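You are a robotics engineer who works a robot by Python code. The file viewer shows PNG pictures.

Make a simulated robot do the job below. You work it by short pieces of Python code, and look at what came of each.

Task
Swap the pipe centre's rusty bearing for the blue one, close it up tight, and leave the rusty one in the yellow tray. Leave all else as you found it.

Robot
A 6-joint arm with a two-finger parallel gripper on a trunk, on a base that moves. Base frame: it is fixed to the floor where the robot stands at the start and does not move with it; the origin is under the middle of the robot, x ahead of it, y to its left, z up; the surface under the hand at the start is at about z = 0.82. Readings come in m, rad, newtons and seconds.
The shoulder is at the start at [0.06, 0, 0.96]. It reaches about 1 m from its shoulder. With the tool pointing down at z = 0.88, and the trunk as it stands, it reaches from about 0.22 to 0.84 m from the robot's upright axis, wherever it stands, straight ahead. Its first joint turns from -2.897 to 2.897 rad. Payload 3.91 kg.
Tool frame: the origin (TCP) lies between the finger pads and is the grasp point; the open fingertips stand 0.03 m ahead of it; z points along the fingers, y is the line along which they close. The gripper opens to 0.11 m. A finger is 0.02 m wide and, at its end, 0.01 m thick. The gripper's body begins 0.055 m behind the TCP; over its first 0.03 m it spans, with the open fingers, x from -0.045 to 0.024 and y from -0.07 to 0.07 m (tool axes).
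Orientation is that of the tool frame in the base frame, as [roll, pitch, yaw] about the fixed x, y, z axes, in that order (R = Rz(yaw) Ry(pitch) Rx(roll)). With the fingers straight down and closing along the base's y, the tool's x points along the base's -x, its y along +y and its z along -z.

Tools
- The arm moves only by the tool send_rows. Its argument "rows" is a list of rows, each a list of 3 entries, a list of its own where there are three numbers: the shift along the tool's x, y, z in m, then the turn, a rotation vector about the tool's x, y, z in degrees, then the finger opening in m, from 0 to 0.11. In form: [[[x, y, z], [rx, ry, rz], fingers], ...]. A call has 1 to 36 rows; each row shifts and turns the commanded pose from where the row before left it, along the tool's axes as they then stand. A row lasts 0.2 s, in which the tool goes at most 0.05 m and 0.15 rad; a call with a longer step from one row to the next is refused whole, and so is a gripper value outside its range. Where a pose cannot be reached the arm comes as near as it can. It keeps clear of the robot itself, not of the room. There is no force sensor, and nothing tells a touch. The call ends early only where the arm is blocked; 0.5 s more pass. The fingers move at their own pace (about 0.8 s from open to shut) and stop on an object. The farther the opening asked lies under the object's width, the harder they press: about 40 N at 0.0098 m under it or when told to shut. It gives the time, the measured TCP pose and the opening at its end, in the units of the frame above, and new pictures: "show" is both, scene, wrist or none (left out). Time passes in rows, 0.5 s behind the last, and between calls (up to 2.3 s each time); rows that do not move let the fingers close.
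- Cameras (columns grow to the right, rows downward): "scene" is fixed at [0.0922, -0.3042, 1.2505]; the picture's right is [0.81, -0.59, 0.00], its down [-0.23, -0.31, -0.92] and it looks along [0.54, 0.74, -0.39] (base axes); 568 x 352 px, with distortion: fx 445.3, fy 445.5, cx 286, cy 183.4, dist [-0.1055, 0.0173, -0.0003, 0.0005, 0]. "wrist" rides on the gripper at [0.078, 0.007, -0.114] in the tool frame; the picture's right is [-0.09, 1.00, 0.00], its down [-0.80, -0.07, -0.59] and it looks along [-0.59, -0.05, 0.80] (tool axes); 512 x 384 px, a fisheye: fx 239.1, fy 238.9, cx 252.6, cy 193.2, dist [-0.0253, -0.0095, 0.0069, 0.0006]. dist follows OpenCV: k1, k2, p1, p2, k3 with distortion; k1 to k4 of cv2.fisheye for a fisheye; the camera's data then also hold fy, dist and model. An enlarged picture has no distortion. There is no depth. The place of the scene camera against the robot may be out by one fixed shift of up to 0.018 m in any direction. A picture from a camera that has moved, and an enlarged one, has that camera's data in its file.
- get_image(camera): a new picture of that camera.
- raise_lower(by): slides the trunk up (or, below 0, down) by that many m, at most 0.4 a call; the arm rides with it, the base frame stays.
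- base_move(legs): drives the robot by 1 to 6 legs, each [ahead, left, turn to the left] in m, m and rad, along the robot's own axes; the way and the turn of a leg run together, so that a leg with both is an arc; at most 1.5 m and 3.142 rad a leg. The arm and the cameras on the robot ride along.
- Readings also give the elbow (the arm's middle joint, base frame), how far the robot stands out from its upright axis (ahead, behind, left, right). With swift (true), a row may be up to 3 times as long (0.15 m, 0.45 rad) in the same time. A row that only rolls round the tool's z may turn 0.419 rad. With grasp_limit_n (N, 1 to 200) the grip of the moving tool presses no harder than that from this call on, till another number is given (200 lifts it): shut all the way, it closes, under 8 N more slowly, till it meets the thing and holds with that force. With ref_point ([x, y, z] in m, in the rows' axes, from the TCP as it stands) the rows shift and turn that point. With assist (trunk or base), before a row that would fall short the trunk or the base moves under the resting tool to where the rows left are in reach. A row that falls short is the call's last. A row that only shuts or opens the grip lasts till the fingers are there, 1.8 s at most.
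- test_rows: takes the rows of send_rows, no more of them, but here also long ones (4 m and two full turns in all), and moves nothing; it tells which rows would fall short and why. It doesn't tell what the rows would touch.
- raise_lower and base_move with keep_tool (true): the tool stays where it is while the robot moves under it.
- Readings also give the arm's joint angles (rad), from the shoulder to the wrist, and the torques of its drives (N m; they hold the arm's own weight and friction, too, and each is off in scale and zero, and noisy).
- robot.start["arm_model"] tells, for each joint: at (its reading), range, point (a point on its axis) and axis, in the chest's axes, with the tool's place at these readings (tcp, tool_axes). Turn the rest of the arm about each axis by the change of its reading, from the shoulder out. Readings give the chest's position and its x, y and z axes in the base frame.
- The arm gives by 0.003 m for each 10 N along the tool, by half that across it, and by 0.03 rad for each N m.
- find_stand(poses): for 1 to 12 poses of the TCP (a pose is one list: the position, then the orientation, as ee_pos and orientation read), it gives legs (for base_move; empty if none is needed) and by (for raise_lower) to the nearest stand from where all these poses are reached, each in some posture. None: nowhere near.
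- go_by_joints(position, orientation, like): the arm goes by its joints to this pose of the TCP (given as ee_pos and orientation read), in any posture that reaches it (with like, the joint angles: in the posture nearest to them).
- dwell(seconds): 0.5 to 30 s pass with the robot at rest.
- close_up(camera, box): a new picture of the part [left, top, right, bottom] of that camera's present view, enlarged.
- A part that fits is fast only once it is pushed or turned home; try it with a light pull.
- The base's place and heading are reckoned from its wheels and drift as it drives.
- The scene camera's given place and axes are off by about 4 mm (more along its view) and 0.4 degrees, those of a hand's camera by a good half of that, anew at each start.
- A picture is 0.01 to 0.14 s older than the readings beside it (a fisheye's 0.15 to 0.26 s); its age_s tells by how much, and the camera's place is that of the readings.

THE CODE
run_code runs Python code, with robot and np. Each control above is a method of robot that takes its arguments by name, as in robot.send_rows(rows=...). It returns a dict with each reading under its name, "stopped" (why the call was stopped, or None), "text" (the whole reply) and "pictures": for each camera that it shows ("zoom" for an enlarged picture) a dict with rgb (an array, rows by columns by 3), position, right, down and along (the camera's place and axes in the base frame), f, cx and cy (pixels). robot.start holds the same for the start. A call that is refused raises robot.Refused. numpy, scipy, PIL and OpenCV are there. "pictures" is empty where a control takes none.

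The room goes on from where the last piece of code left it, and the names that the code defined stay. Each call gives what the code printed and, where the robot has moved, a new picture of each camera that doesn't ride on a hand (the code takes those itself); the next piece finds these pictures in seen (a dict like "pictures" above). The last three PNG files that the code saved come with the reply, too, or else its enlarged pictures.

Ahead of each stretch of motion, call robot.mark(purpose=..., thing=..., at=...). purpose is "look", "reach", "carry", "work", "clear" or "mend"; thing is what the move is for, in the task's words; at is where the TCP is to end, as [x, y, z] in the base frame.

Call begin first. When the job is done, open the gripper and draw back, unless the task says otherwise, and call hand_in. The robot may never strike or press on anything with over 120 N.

Request:
begin()

```text
The code runs in /workdir/runs/start0.
time: 0.0
ee_pos: [0.4382, 0.0211, 1.0913]
orientation: [3.142, -0.001, -3.141]
grip_width: 0.1098
joint angles: [-0.229, 0.168, 0.0, 1.534, 0.0, 1.442, 0.229]
joint torques: [-0.58, -9.51, 0.44, -12.34, -1.08, -0.05, 0.0]
elbow: [0.0801, 0.0069, 1.392]
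trunk travel left (down, up): [-0.375, 0.165]
robot x, y, heading: [0.0009, 0.0001, -0.0]
stands out: [0.483, 0.28, 0.28, 0.28]
chest position: [0.0003, 0.0002, 0.9589]
chest axes: [[1.0, 0.0, -0.0004], [0.0, 1.0, -0.0001], [0.0004, 0.0001, 1.0]]
at 0 s; pictures: scene
```

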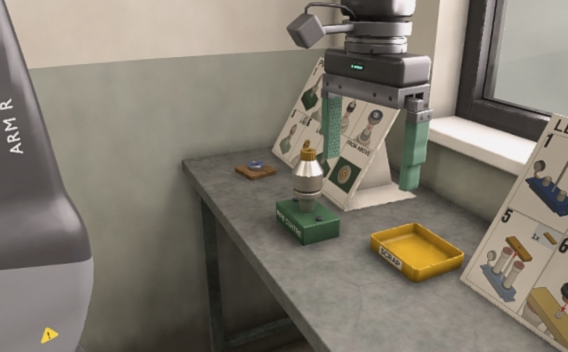

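```python
from PIL import Image
import cv2
print(robot.start.keys())
print(robot.start['arm_model'])
print(robot.start['text'])
def save(p,name,scale=1):
    im=Image.fromarray(np.asarray(p['rgb']).astype(np.uint8))
    if scale!=1: im=im.resize((int(im.width*scale),int(im.height*scale)),Image.LANCZOS)
    im.save(name)
r=robot.get_image(camera='wrist'); w0=r['pictures']['wrist']; save(w0,'w0.png',2)
print({k:v for k,v in w0.items() if k!='rgb'})
r=robot.close_up(camera='scene',box=[255,40,415,220]); z=r['pictures']['zoom']; save(z,'z0.png'); print({k:v for k,v in z.items() if k!='rgb'}, z['rgb'].shape)
r=robot.close_up(camera='scene',box=[255,130,365,250]); z1=r['pictures']['zoom']; save(z1,'z1.png')
```

```text
dict_keys(['stopped', 'text', 'time', 'ee_pos', 'orientation', 'grip_width', 'joint angles', 'joint torques', 'elbow', 'trunk travel left (down, up)', 'robot x, y, heading', 'stands out', 'chest position', 'chest axes', 'pictures', 'arm_model'])
{'at': [-0.22916, 0.16668, 0.0, 1.53397, 0.0, 1.44094, 0.22916], 'range': [[-2.86234, 2.86234], [-1.46608, 2.05949], [0.0, 0.0], [0.03491, 2.6529], [-2.86234, 2.86234], [-2.00713, 2.00713], [-3.00197, 3.00197]], 'point': [[0.0597, -0.0001, -0.1799], [0.0596, -0.0001, 0.0001], [0.0804, 0.0047, 0.1274], [0.0809, 0.0048, 0.4325], [0.1859, 0.0293, 0.368], [0.4371, 0.0211, 0.3364], [0.4371, 0.0211, 0.2664]], 'axis': [[0.0004, 0.0001, -1.0], [-0.2272, 0.9738, 0.0], [0.0, 0.0, 0.0], [-0.2272, 0.9738, 0.0], [0.9657, 0.2253, -0.1291], [-0.2272, 0.9738, -0.0001], [0.0005, 0.0001, -1.0]], 'slides': [False, False, False, False, False, False, False], 'tcp': [0.4372, 0.0211, 0.1314], 'tool_axes': [[-1.0, 0.0, -0.0005], [0.0, 1.0, 0.0001], [0.0005, 0.0001, -1.0]]}
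time: 0.0
ee_pos: [0.4382, 0.0211, 1.0913]
orientation: [3.142, -0.001, -3.141]
grip_width: 0.1098
joint angles: [-0.229, 0.168, 0.0, 1.534, 0.0, 1.442, 0.229]
joint torques: [-0.58, -9.51, 0.44, -12.34, -1.08, -0.05, 0.0]
elbow: [0.0801, 0.0069, 1.392]
trunk travel left (down, up): [-0.375, 0.165]
robot x, y, heading: [0.0009, 0.0001, -0.0]
stands out: [0.483, 0.28, 0.28, 0.28]
chest position: [0.0003, 0.0002, 0.9589]
chest axes: [[1.0, 0.0, -0.0004], [0.0, 1.0, -0.0001], [0.0004, 0.0001, 1.0]]
{'position': array([0.36  , 0.028 , 1.2057]), 'right': array([8.780e-02, 9.961e-01, 3.000e-04]), 'down': array([ 0.8006, -0.0706,  0.595 ]), 'along': array([ 0.5927, -0.052 , -0.8037]), 'f': 239.1, 'cx': 252.6, 'cy': 193.2, 'fy': 238.9, 'dist': array([-0.0253, -0.0095,  0.0069,  0.0006]), 'model': 'fisheye', 'age_s': 0.242}
{'position': array([ 0.0922, -0.3042,  1.2505]), 'right': array([ 0.8086, -0.5884,  0.    ]), 'down': array([-0.2291, -0.3148, -0.9211]), 'along': array([ 0.542 ,  0.7448, -0.3893]), 'f': 854.1, 'cx': 187.9, 'cy': 280.1, 'age_s': 0.024} (351, 568, 3)
at 0 s; pictures: w0.png, z0.png, z1.png
```

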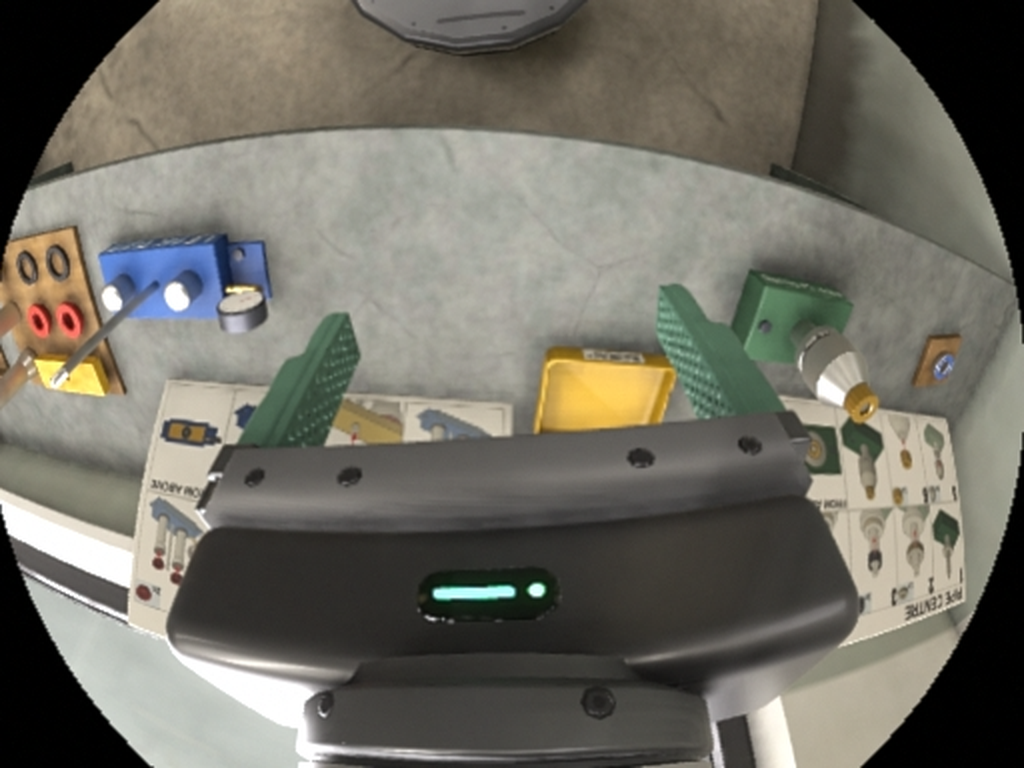

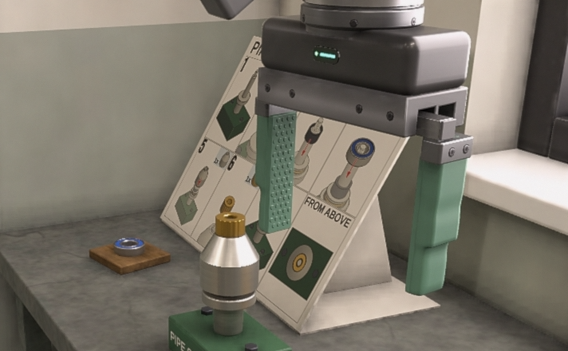

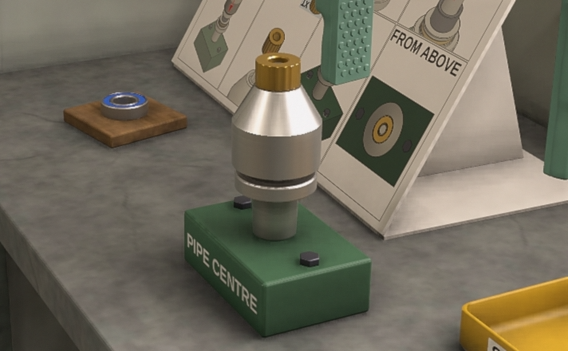

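```python
r=robot.close_up(camera='wrist',box=[385,190,495,330]); z=r['pictures']['zoom']; 
Image.fromarray(z['rgb']).rotate(180).resize((1024,768),Image.LANCZOS).save('a.png'); print({k:v for k,v in z.items() if k!='rgb'}, z['rgb'].shape)
r=robot.close_up(camera='scene',box=[268,55,345,170]); z=r['pictures']['zoom']; save(z,'b.png',2)
r=robot.close_up(camera='scene',box=[325,90,405,210]); z=r['pictures']['zoom']; save(z,'c.png',2)
```

```text
{'position': array([0.36  , 0.028 , 1.2057]), 'right': array([8.780e-02, 9.961e-01, 3.000e-04]), 'down': array([ 0.8006, -0.0706,  0.595 ]), 'along': array([ 0.5927, -0.052 , -0.8037]), 'f': 236.2, 'cx': 5.2, 'cy': 5.2, 'age_s': 0.242} (512, 512, 3)
at 0 s; pictures: a.png, b.png, c.png
```

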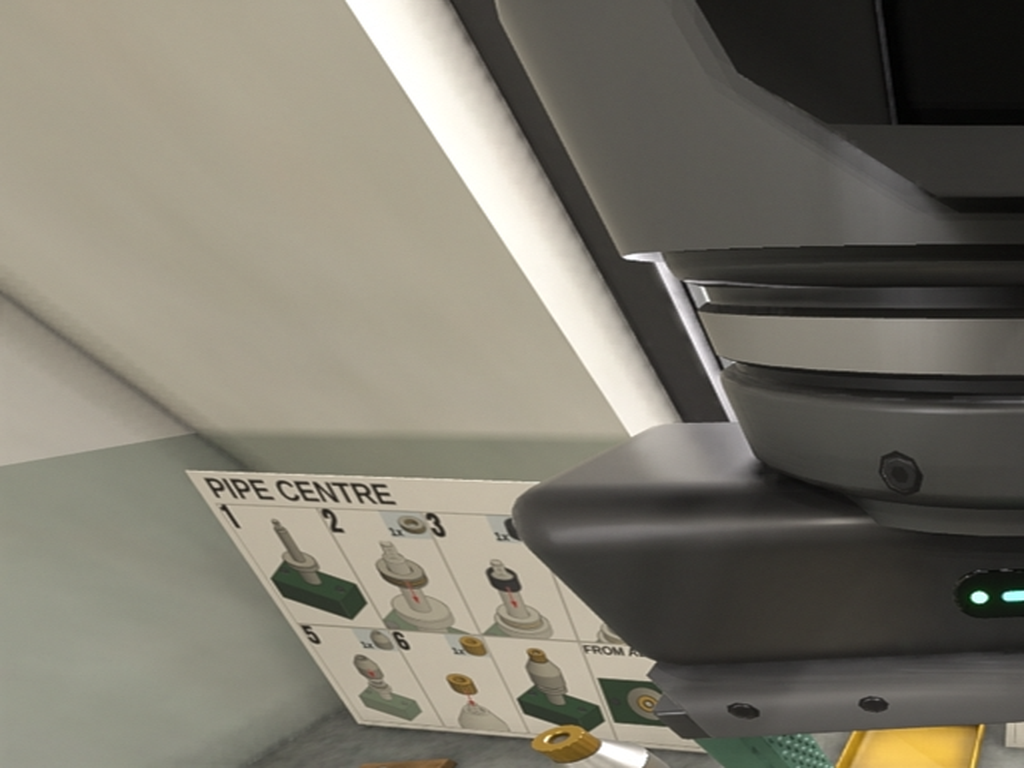

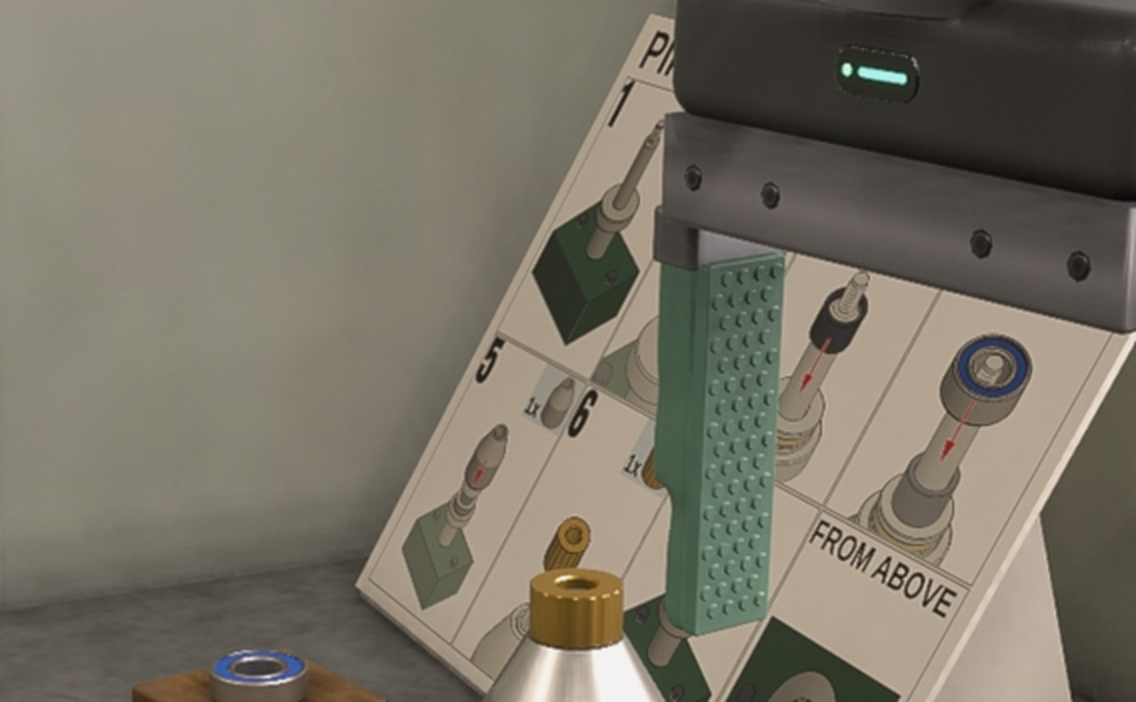

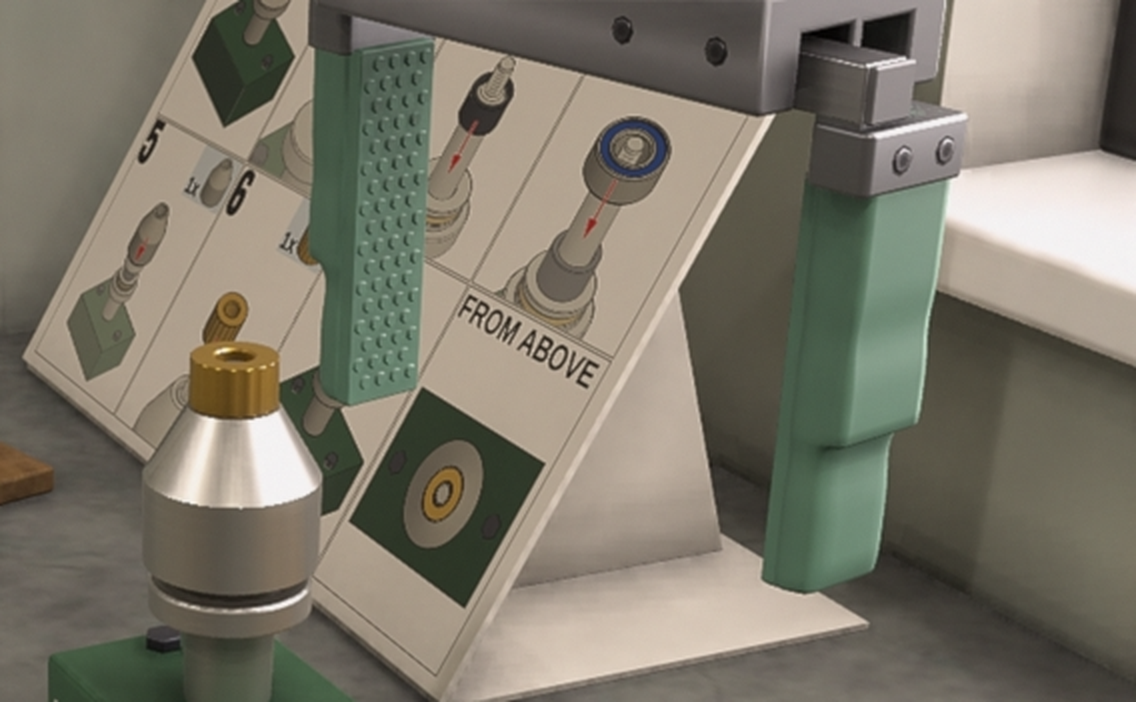

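```python
def zoom(cam,box,name=None,rot=0,scale=2):
    r=robot.close_up(camera=cam,box=box); z=r['pictures']['zoom']
    if name:
        im=Image.fromarray(z['rgb'])
        if rot: im=im.rotate(rot)
        im.resize((int(im.width*scale),int(im.height*scale)),Image.LANCZOS).save(name)
    return z
z=zoom('wrist',[420,250,480,310],'a.png',180)
z=zoom('wrist',[420,200,480,260],'b.png',180)
z=zoom('scene',[340,100,395,150],'c.png')
```

```text
at 0 s; pictures: a.png, b.png, c.png
```

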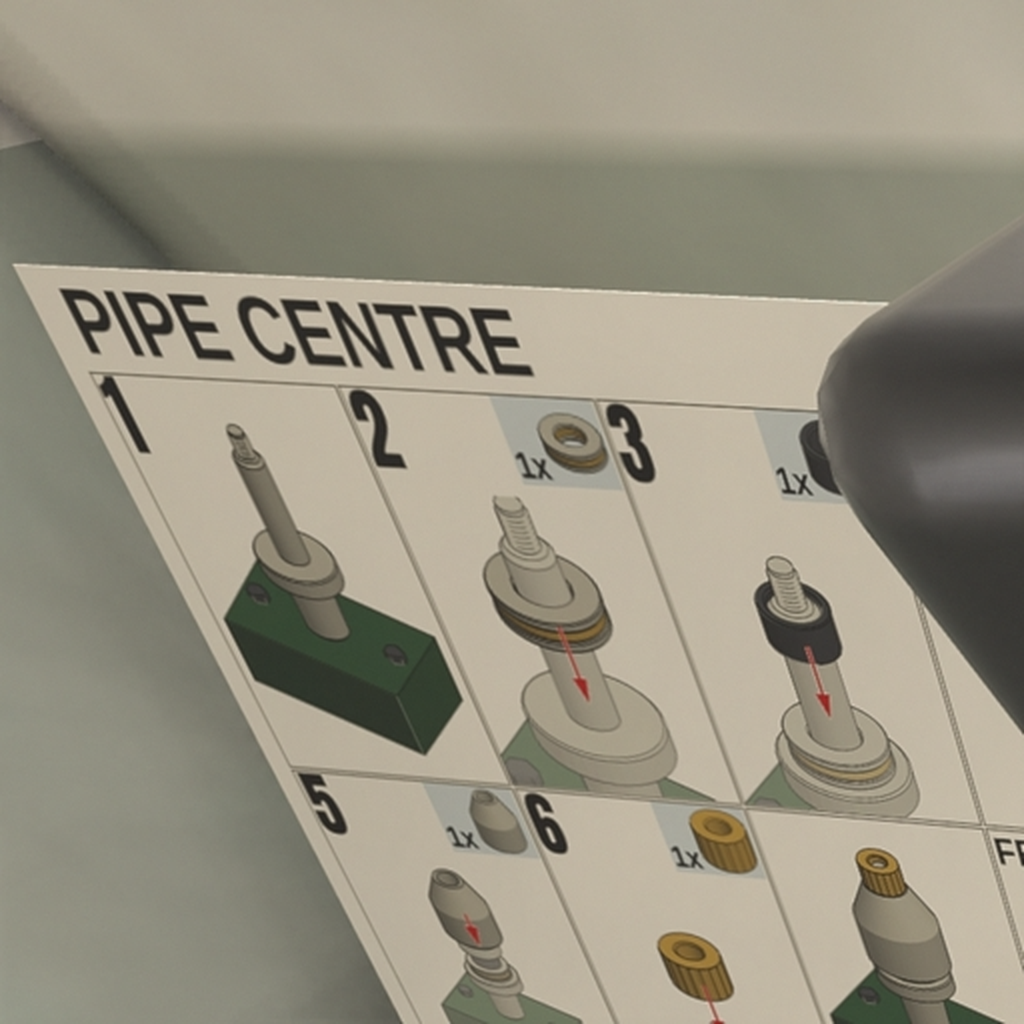

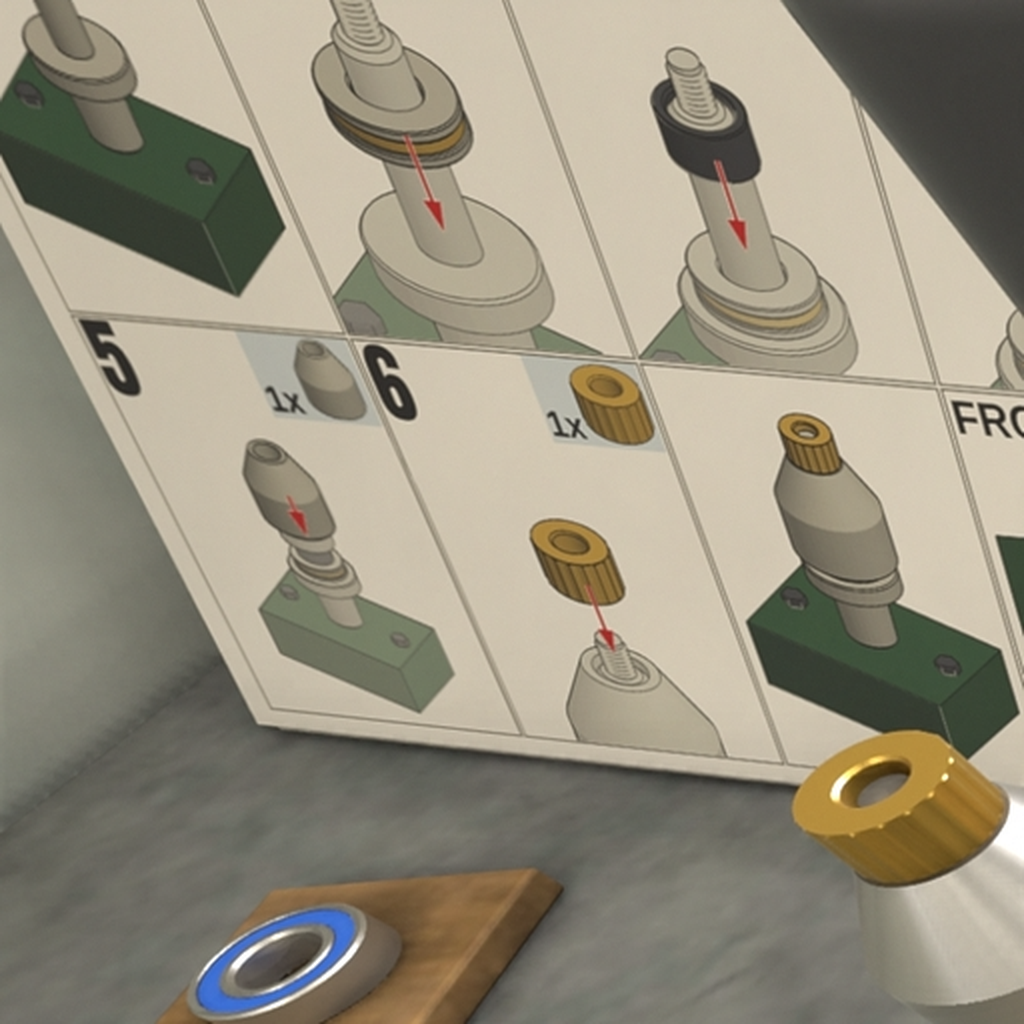

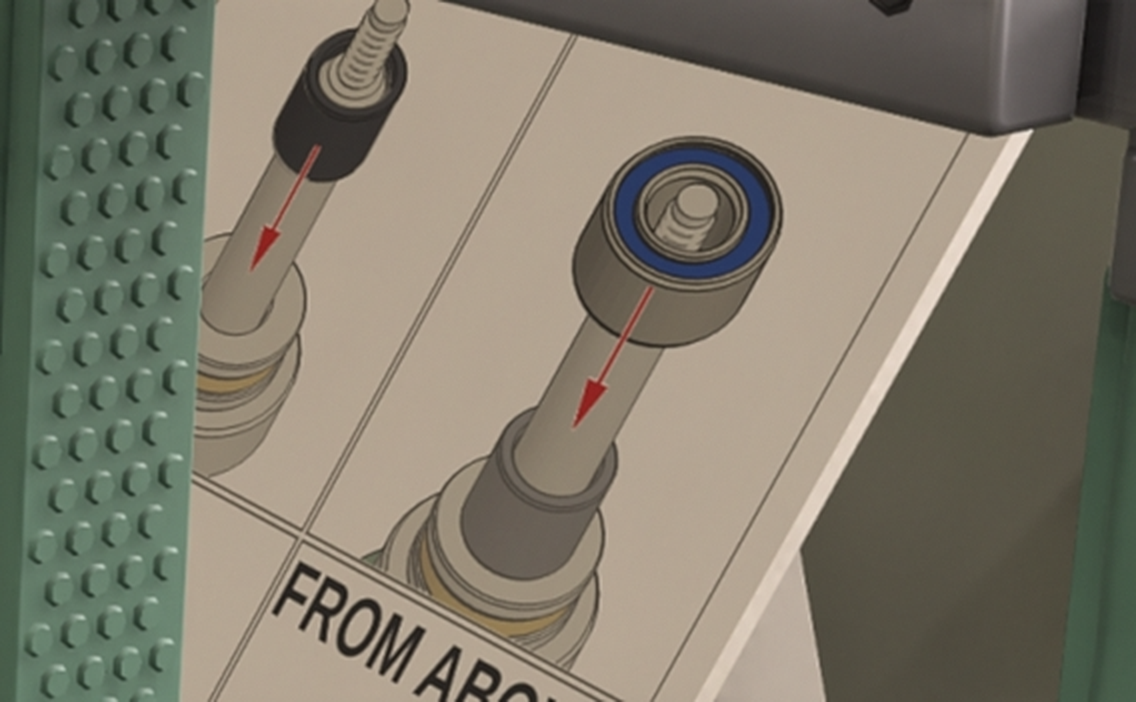

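```python
zs_nut=zoom('scene',[280,140,340,215],'a.png')
zw_nut=zoom('wrist',[395,160,455,220],'b.png')
zs_b=zoom('scene',[225,150,290,185],'c.png')
for z in (zs_nut,zw_nut,zs_b): print({k:v for k,v in z.items() if k!='rgb'}, z['rgb'].shape)
```

```text
{'position': array([ 0.0922, -0.3042,  1.2505]), 'right': array([ 0.8086, -0.5884,  0.    ]), 'down': array([-0.2291, -0.3148, -0.9211]), 'along': array([ 0.542 ,  0.7448, -0.3893]), 'f': 2080.0, 'cx': 171.5, 'cy': 203.1, 'age_s': 0.024} (351, 568, 3)
{'position': array([0.36  , 0.028 , 1.2057]), 'right': array([8.780e-02, 9.961e-01, 3.000e-04]), 'down': array([ 0.8006, -0.0706,  0.595 ]), 'along': array([ 0.5927, -0.052 , -0.8037]), 'f': 1025.5, 'cx': -704.6, 'cy': 275.6, 'age_s': 0.242} (512, 512, 3)
{'position': array([ 0.0922, -0.3042,  1.2505]), 'right': array([ 0.8086, -0.5884,  0.    ]), 'down': array([-0.2291, -0.3148, -0.9211]), 'along': array([ 0.542 ,  0.7448, -0.3893]), 'f': 3881.5, 'cx': 533.0, 'cy': 314.1, 'age_s': 0.024} (351, 568, 3)
at 0 s; pictures: a.png, b.png, c.png
```

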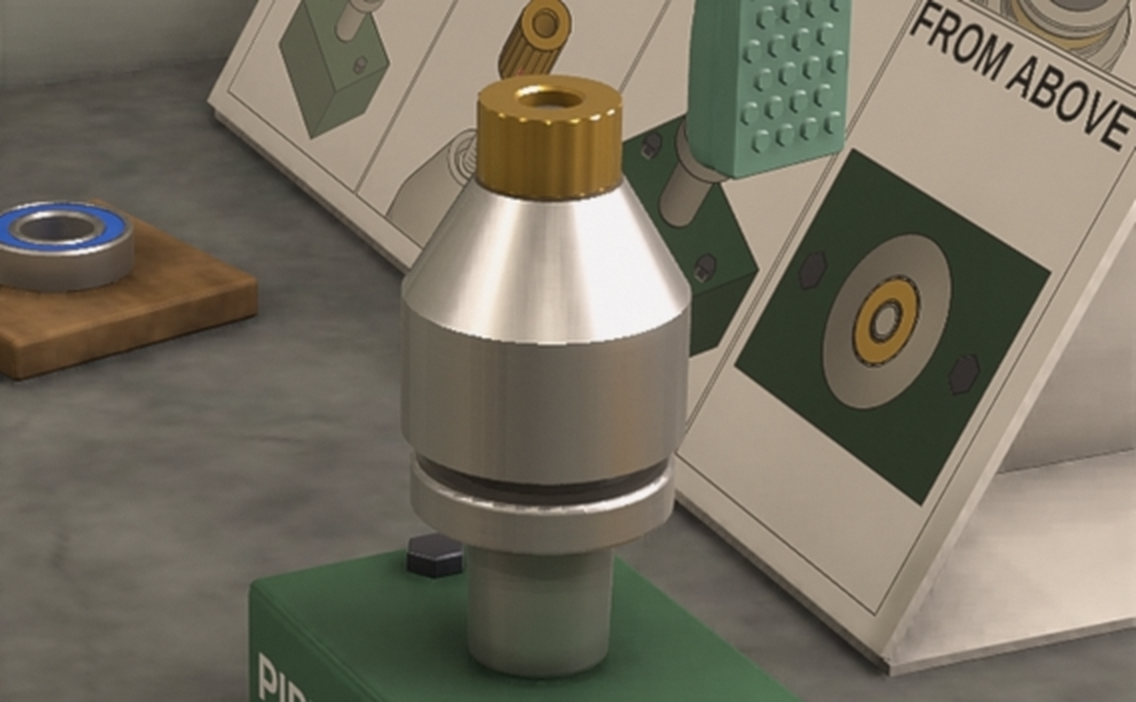

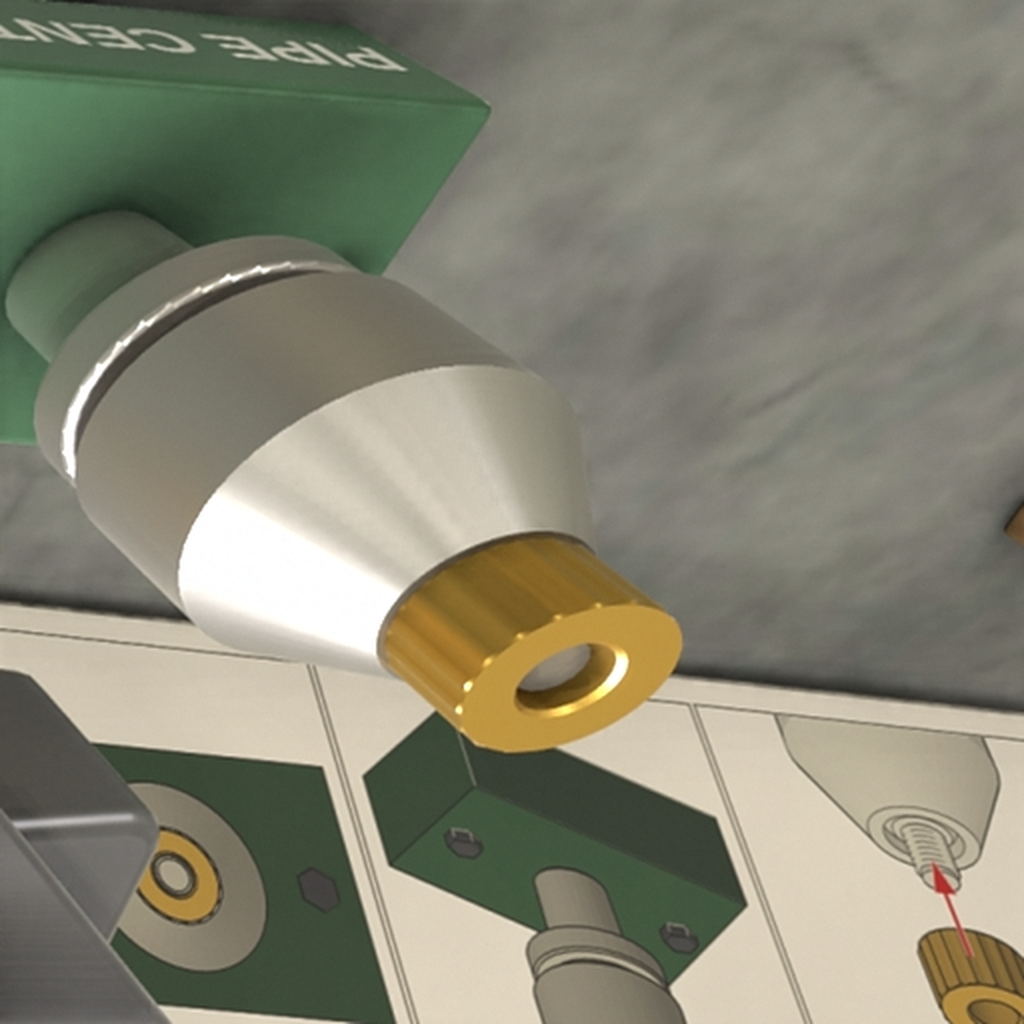

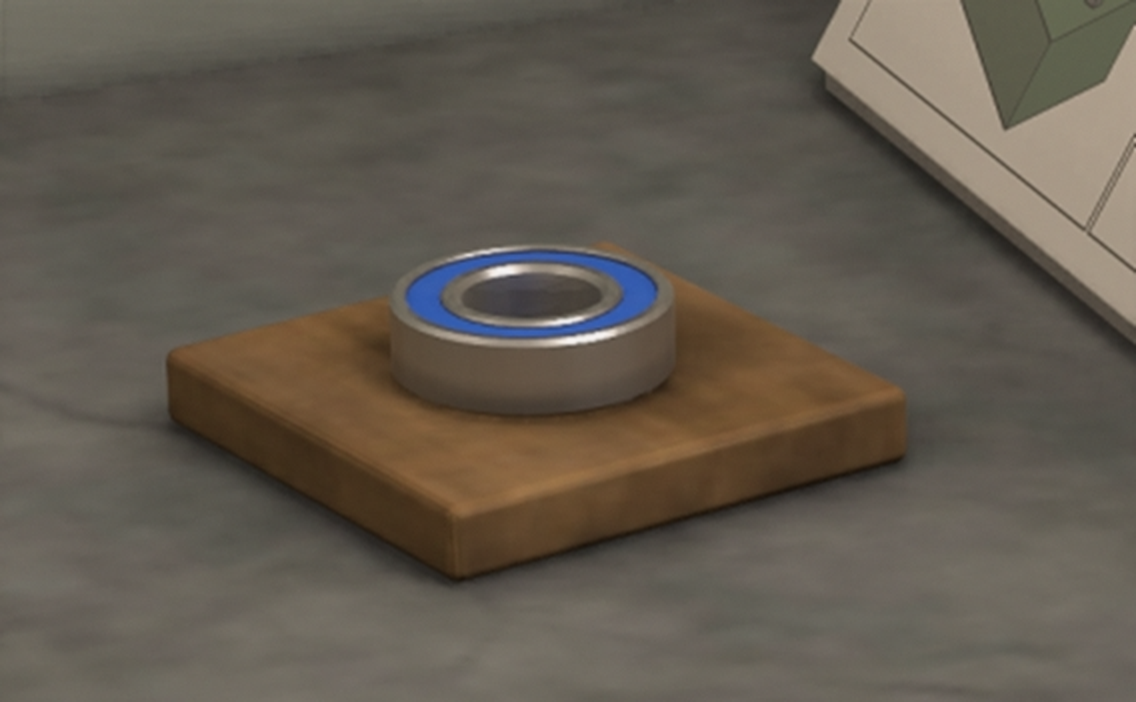

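```python
from scipy.spatial.transform import Rotation as Rot
from scipy.optimize import least_squares
np.set_printoptions(precision=4,suppress=True,linewidth=160)
def ray(p,u,v):
    x=(u-p['cx'])/p['f']; y=(v-p['cy'])/p.get('fy',p['f'])
    if 'dist' in p:
        K=np.array([[p['f'],0,p['cx']],[0,p.get('fy',p['f']),p['cy']],[0,0,1.]])
        pt=np.array([[[u,v]]],float)
        if p.get('model')=='fisheye': x,y=cv2.fisheye.undistortPoints(pt,K,np.array(p['dist'],float))[0,0]
        else: x,y=cv2.undistortPoints(pt,K,np.array(p['dist'],float))[0,0]
    d=x*np.array(p['right'])+y*np.array(p['down'])+np.array(p['along'])
    return np.array(p['position'],float),d/np.linalg.norm(d)
def proj(p,X):
    X=np.atleast_2d(X)-np.array(p['position'])
    c=np.stack([X@p['right'],X@p['down'],X@p['along']],1)
    if 'dist' in p:
        K=np.array([[p['f'],0,p['cx']],[0,p.get('fy',p['f']),p['cy']],[0,0,1.]])
        if p.get('model')=='fisheye': return cv2.fisheye.projectPoints(c[None],np.zeros(3),np.zeros(3),K,np.array(p['dist'],float))[0][0]
        return cv2.projectPoints(c,np.zeros(3),np.zeros(3),K,np.array(p['dist'],float))[0][:,0]
    return np.stack([p['f']*c[:,0]/c[:,2]+p['cx'],p['f']*c[:,1]/c[:,2]+p['cy']],1)
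def tri(rays):
    A=np.zeros((3,3));b=np.zeros(3)
    for o,d in rays:
        M=np.eye(3)-np.outer(d,d);A+=M;b+=M@o
    X=np.linalg.solve(A,b)
    return X,[np.linalg.norm(np.cross(X-o,d)) for o,d in rays]
def onz(r,z):
    o,d=r; return o+d*(z-o[2])/d[2]
def S(u,s=2): return (u+0.5)/s-0.5
def R2(p,u,v,s=2): return ray(p,S(u,s),S(v,s))
X,e=tri([R2(zs_nut,550,98),R2(zw_nut,571,677)]); print('nut top',X,e)
d=np.linalg.norm(X-zs_nut['position']); dz=(X-zs_nut['position'])@zs_nut['along']
print('nut dia',145/2/2080*dz,'cone dia',290/2/2080*dz)
zw_b=zoom('wrist',[450,160,490,200],'a.png')
zs_t=zoom('scene',[365,215,475,290],'b.png')
zw_t=zoom('wrist',[255,150,355,230],'c.png')
```

```text
nut top [0.5528 0.266  1.0032] [np.float64(0.0013736103823054494), np.float64(0.0013736103823056146)]
nut dia 0.026859144581626568 cone dia 0.053718289163253136
at 0 s; pictures: a.png, b.png, c.png
```

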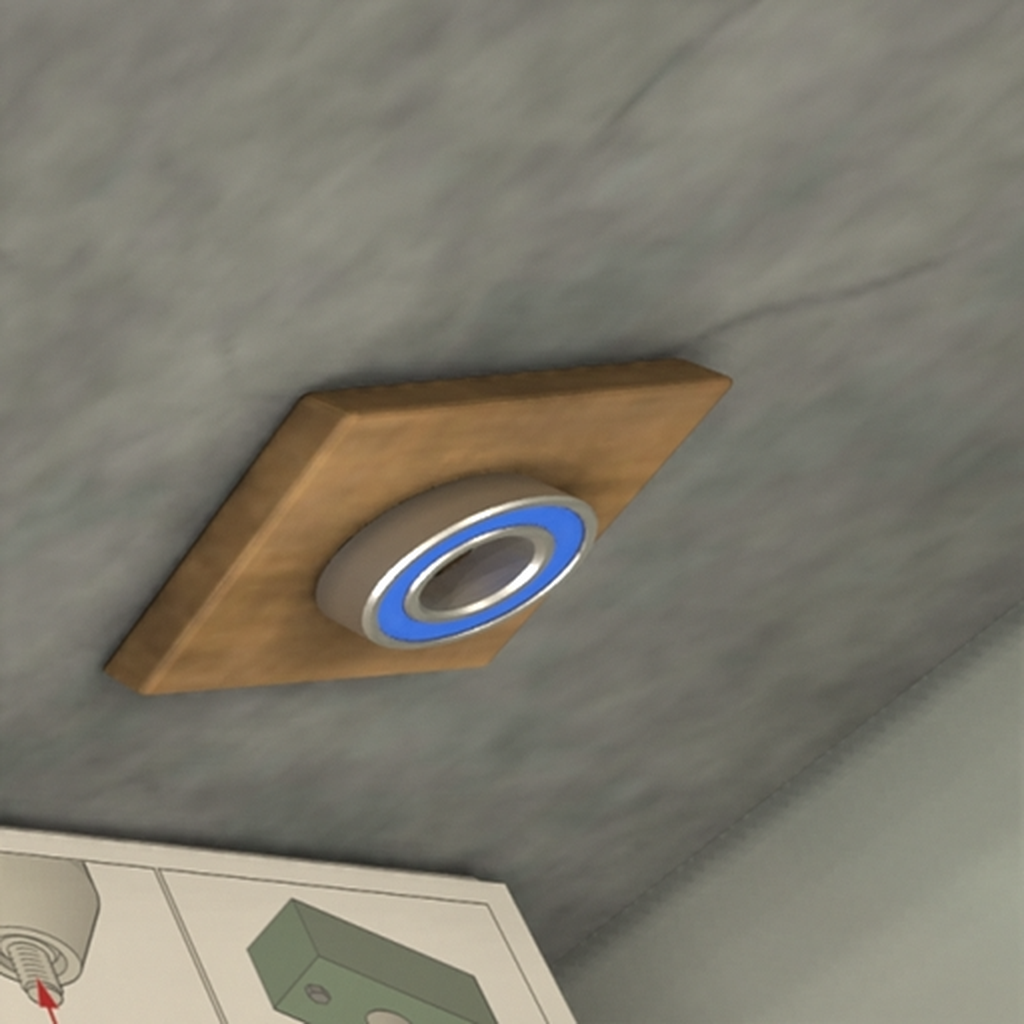

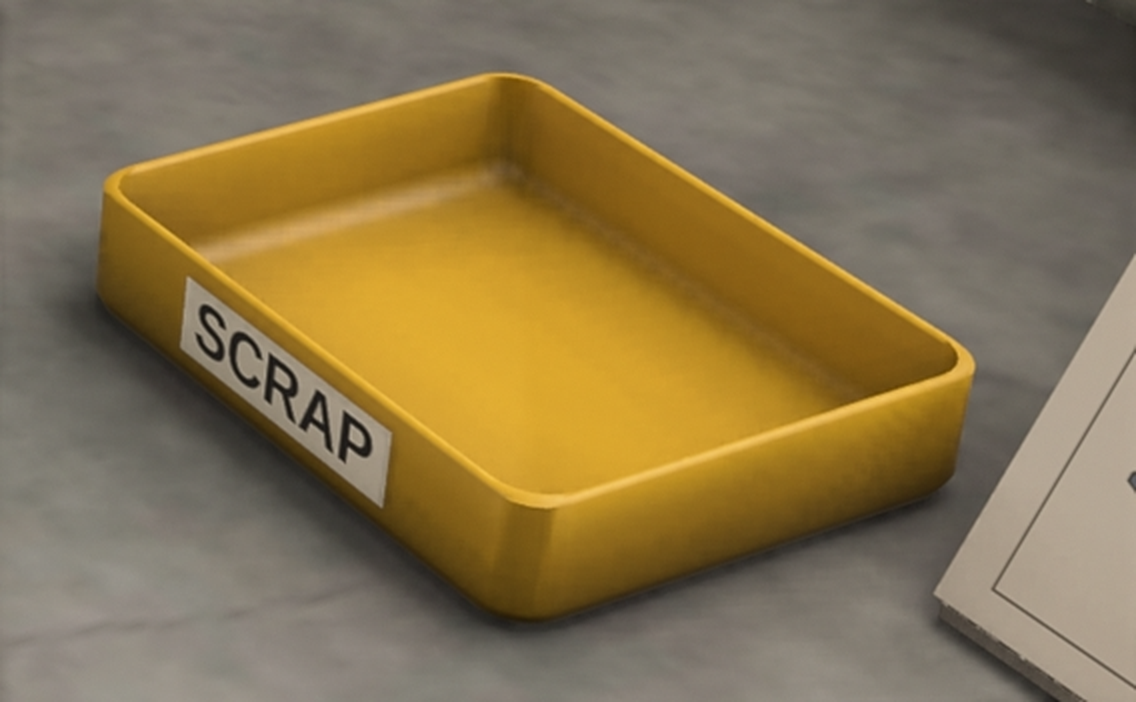

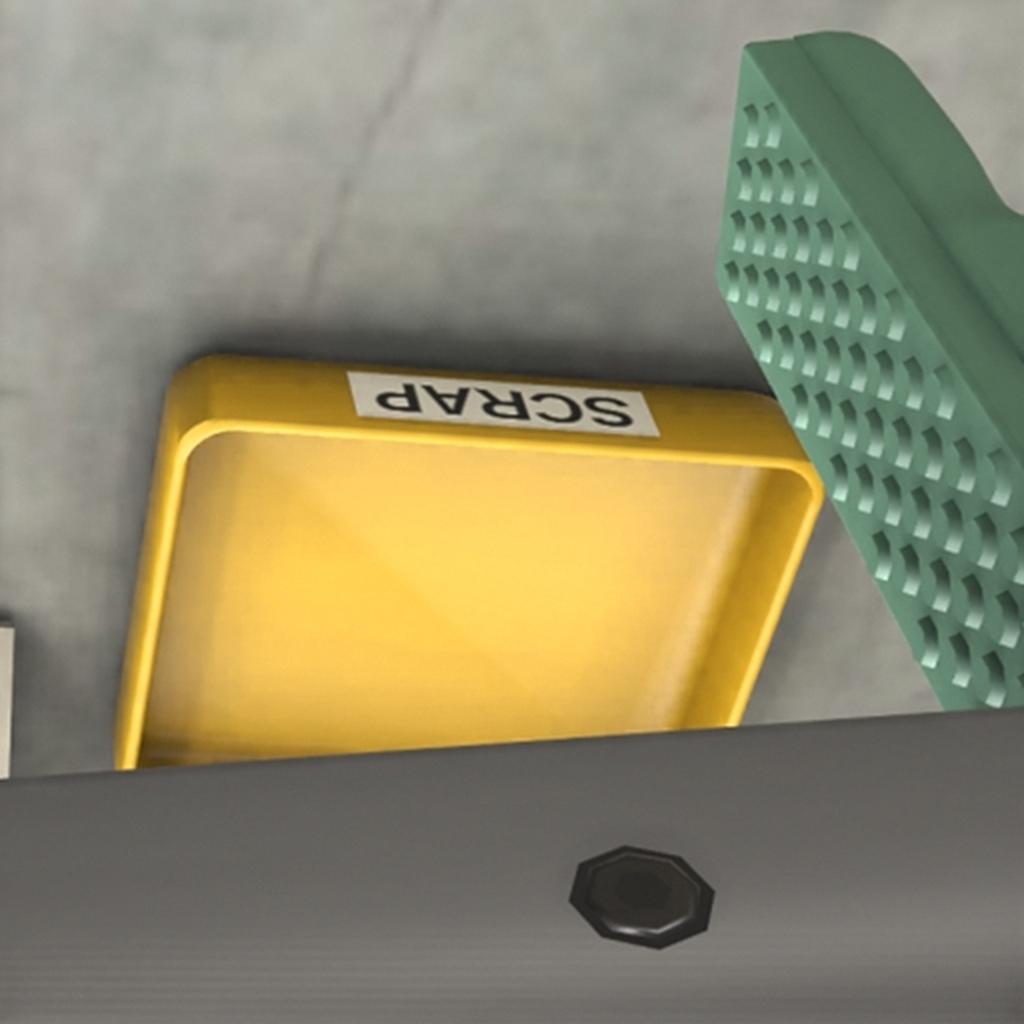

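```python
def T(name,a,b):
    X,e=tri([a,b]); print(name,X,np.round(e,4), 'ang',np.degrees(np.arccos(a[1]@b[1])).round(1)); return X
T('bearing top',R2(zs_b,533,295),R2(zw_b,480,572))
T('board near-right top',R2(zs_b,457,517),R2(zw_b,350,415))
T('board near-right bottom',R2(zs_b,457,579),R2(zw_b,305,395))
T('board near-left top',R2(zs_b,167,356),R2(zw_b,733,381))
T('board far-right top',R2(zs_b,905,392),R2(zw_b,145,694))
T('label P top',R2(zs_t,391,431),R2(zw_t,358,415))
T('label P bot',R2(zs_t,384,508),R2(zw_t,347,372))
T('label S top',R2(zs_t,188,277),R2(zw_t,660,436))
T('label S bot',R2(zs_t,181,347),R2(zw_t,643,392))
T('block corner',R2(zs_nut,250,582),R2(zw_nut,490,107))
T('card corner',R2(zs_b,812,60),R2(zw_b,503,884))
for nm,r in [('board b wrist',R2(zw_b,305,395)),('board b scene',R2(zs_b,457,579))]: print(nm,onz(r,0.82))
zs_g=zoom('scene',[310,70,440,200],'a.png')
zs_blk=zoom('scene',[270,185,350,250],'b.png')
zw_blk=zoom('wrist',[360,125,435,200],'c.png')
```

```text
bearing top [0.6168 0.5392 0.8809] [0.0005 0.0005] ang 10.3
board near-right top [0.5877 0.5127 0.8639] [0.0007 0.0007] ang 11.8
board near-right bottom [0.5882 0.5138 0.8545] [0.0008 0.0008] ang 12.0
board near-left top [0.5856 0.5839 0.8646] [0.0017 0.0017] ang 10.8
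board far-right top [0.6547 0.5071 0.8686] [0.0006 0.0006] ang 10.2
label P top [0.5968 0.0768 0.8563] [0.0029 0.0029] ang 29.4
label P bot [0.5977 0.077  0.8399] [0.0029 0.0029] ang 29.2
label S top [0.6052 0.1326 0.8579] [0.0028 0.0028] ang 25.7
label S bot [0.6056 0.1332 0.8423] [0.0029 0.0029] ang 25.7
block corner [0.5328 0.3338 0.8837] [0.0001 0.0001] ang 17.7
card corner [0.7169 0.6198 0.8728] [0.0001 0.0001] ang 7.5
board b wrist [0.6109 0.5605 0.82  ]
board b scene [0.6311 0.5862 0.82  ]
at 0 s; pictures: a.png, b.png, c.png
```

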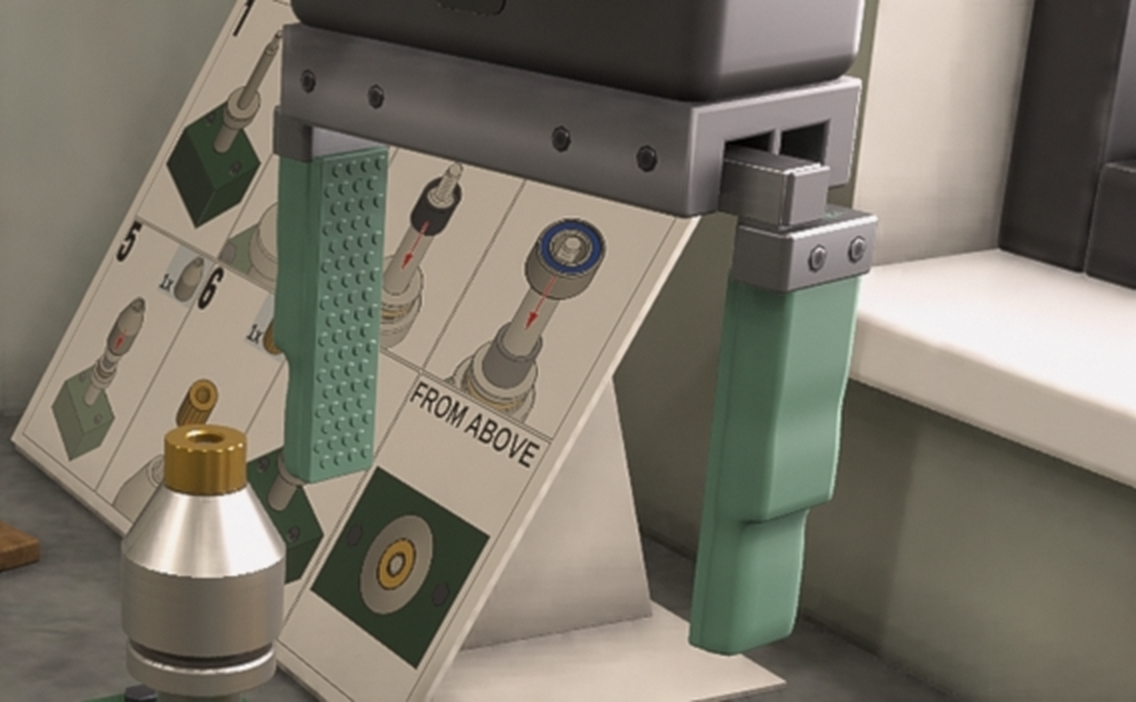

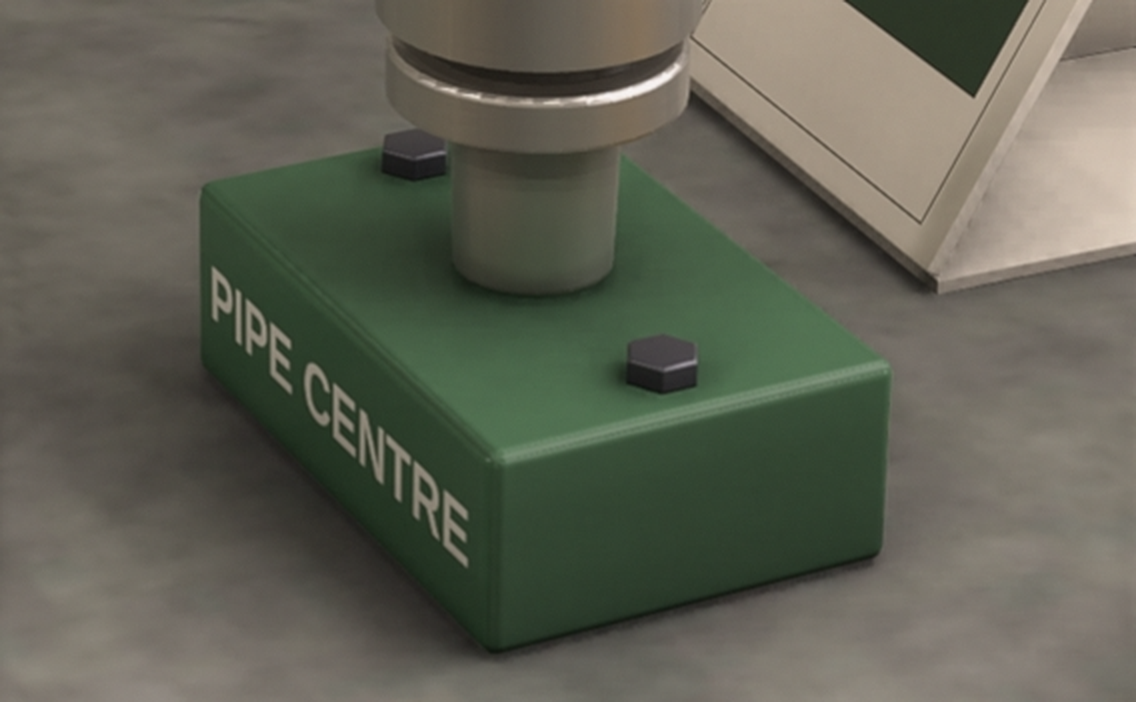

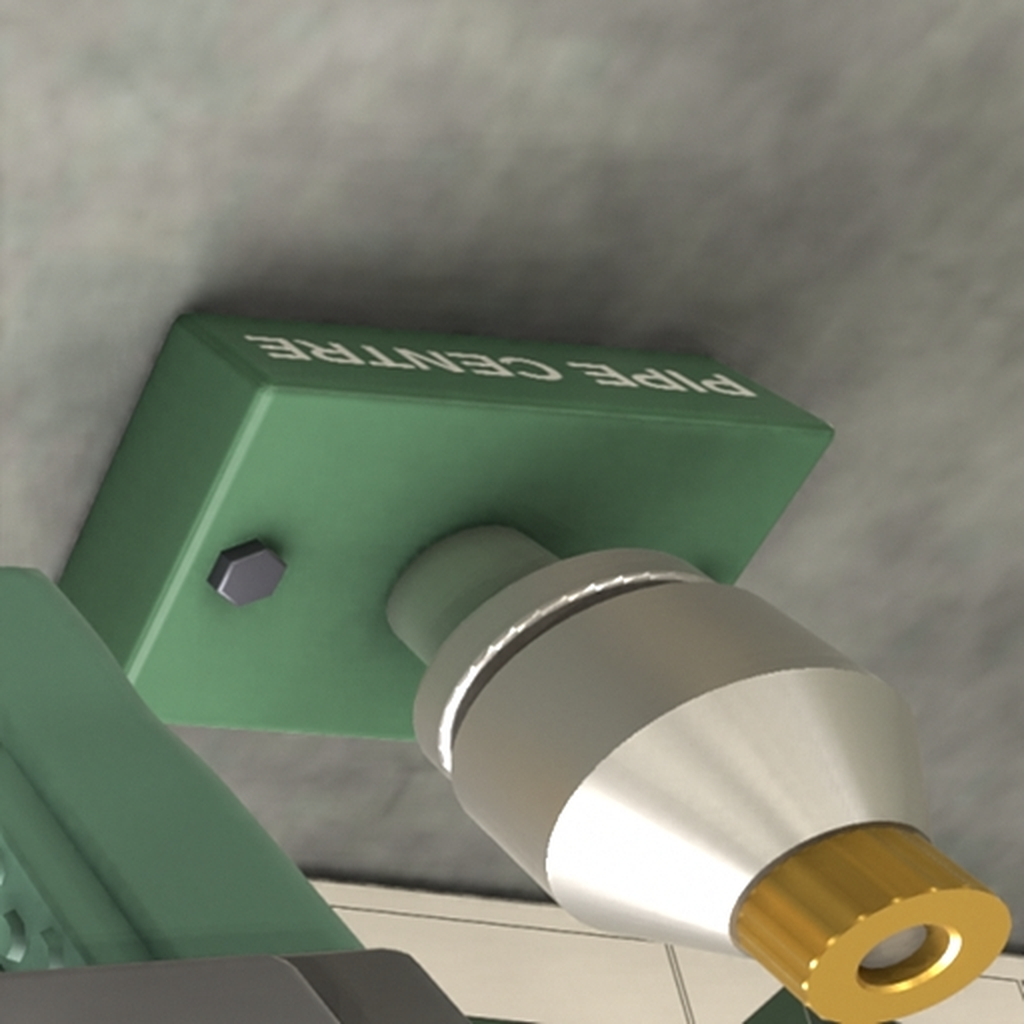

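```python
st=robot.start
def pose(r): return np.array(r['ee_pos'],float),Rot.from_euler('xyz',r['orientation']).as_matrix()
p0,R0=pose(st)
pts=np.array([[0.01,0.055,0.03],[-0.01,0.055,0.03],[0.01,-0.055,0.03],[0.01,-0.065,0.03],[-0.01,-0.065,0.03]])
print(proj(zs_g,p0+pts@R0.T)*2+0.5)
print(proj(zw_t,p0+pts[:2]@R0.T)*2+0.5)
T('blk near-right top',R2(zs_blk,497,460),R2(zw_blk,265,386))
T('blk near-right bot',R2(zs_blk,495,652),R2(zw_blk,180,315))
T('blk near-left top',R2(zs_blk,202,187),R2(zw_blk,834,431))
T('bolt top',R2(zs_blk,662,351),R2(zw_blk,252,577))
zf1=zoom('scene',[315,145,355,185],'a.png')
zf2=zoom('scene',[390,160,430,200],'b.png')
zf3=zoom('wrist',[140,140,200,200],'c.png')
```

```text
[[298.2995 514.7837]
 [363.5882 497.1037]
 [670.5932 675.8295]
 [711.1644 693.3797]
 [779.3884 668.0581]]
[[764.2181  37.3861]
 [731.8893 290.8329]]
blk near-right top [0.5184 0.231  0.8779] [0.0008 0.0008] ang 23.3
blk near-right bot [0.5196 0.2328 0.8408] [0.0011 0.0011] ang 23.7
blk near-left top [0.5335 0.3347 0.8827] [0. 0.] ang 17.7
bolt top [0.555  0.2348 0.8849] [0.0015 0.0015] ang 21.3
at 0 s; pictures: a.png, b.png, c.png
```

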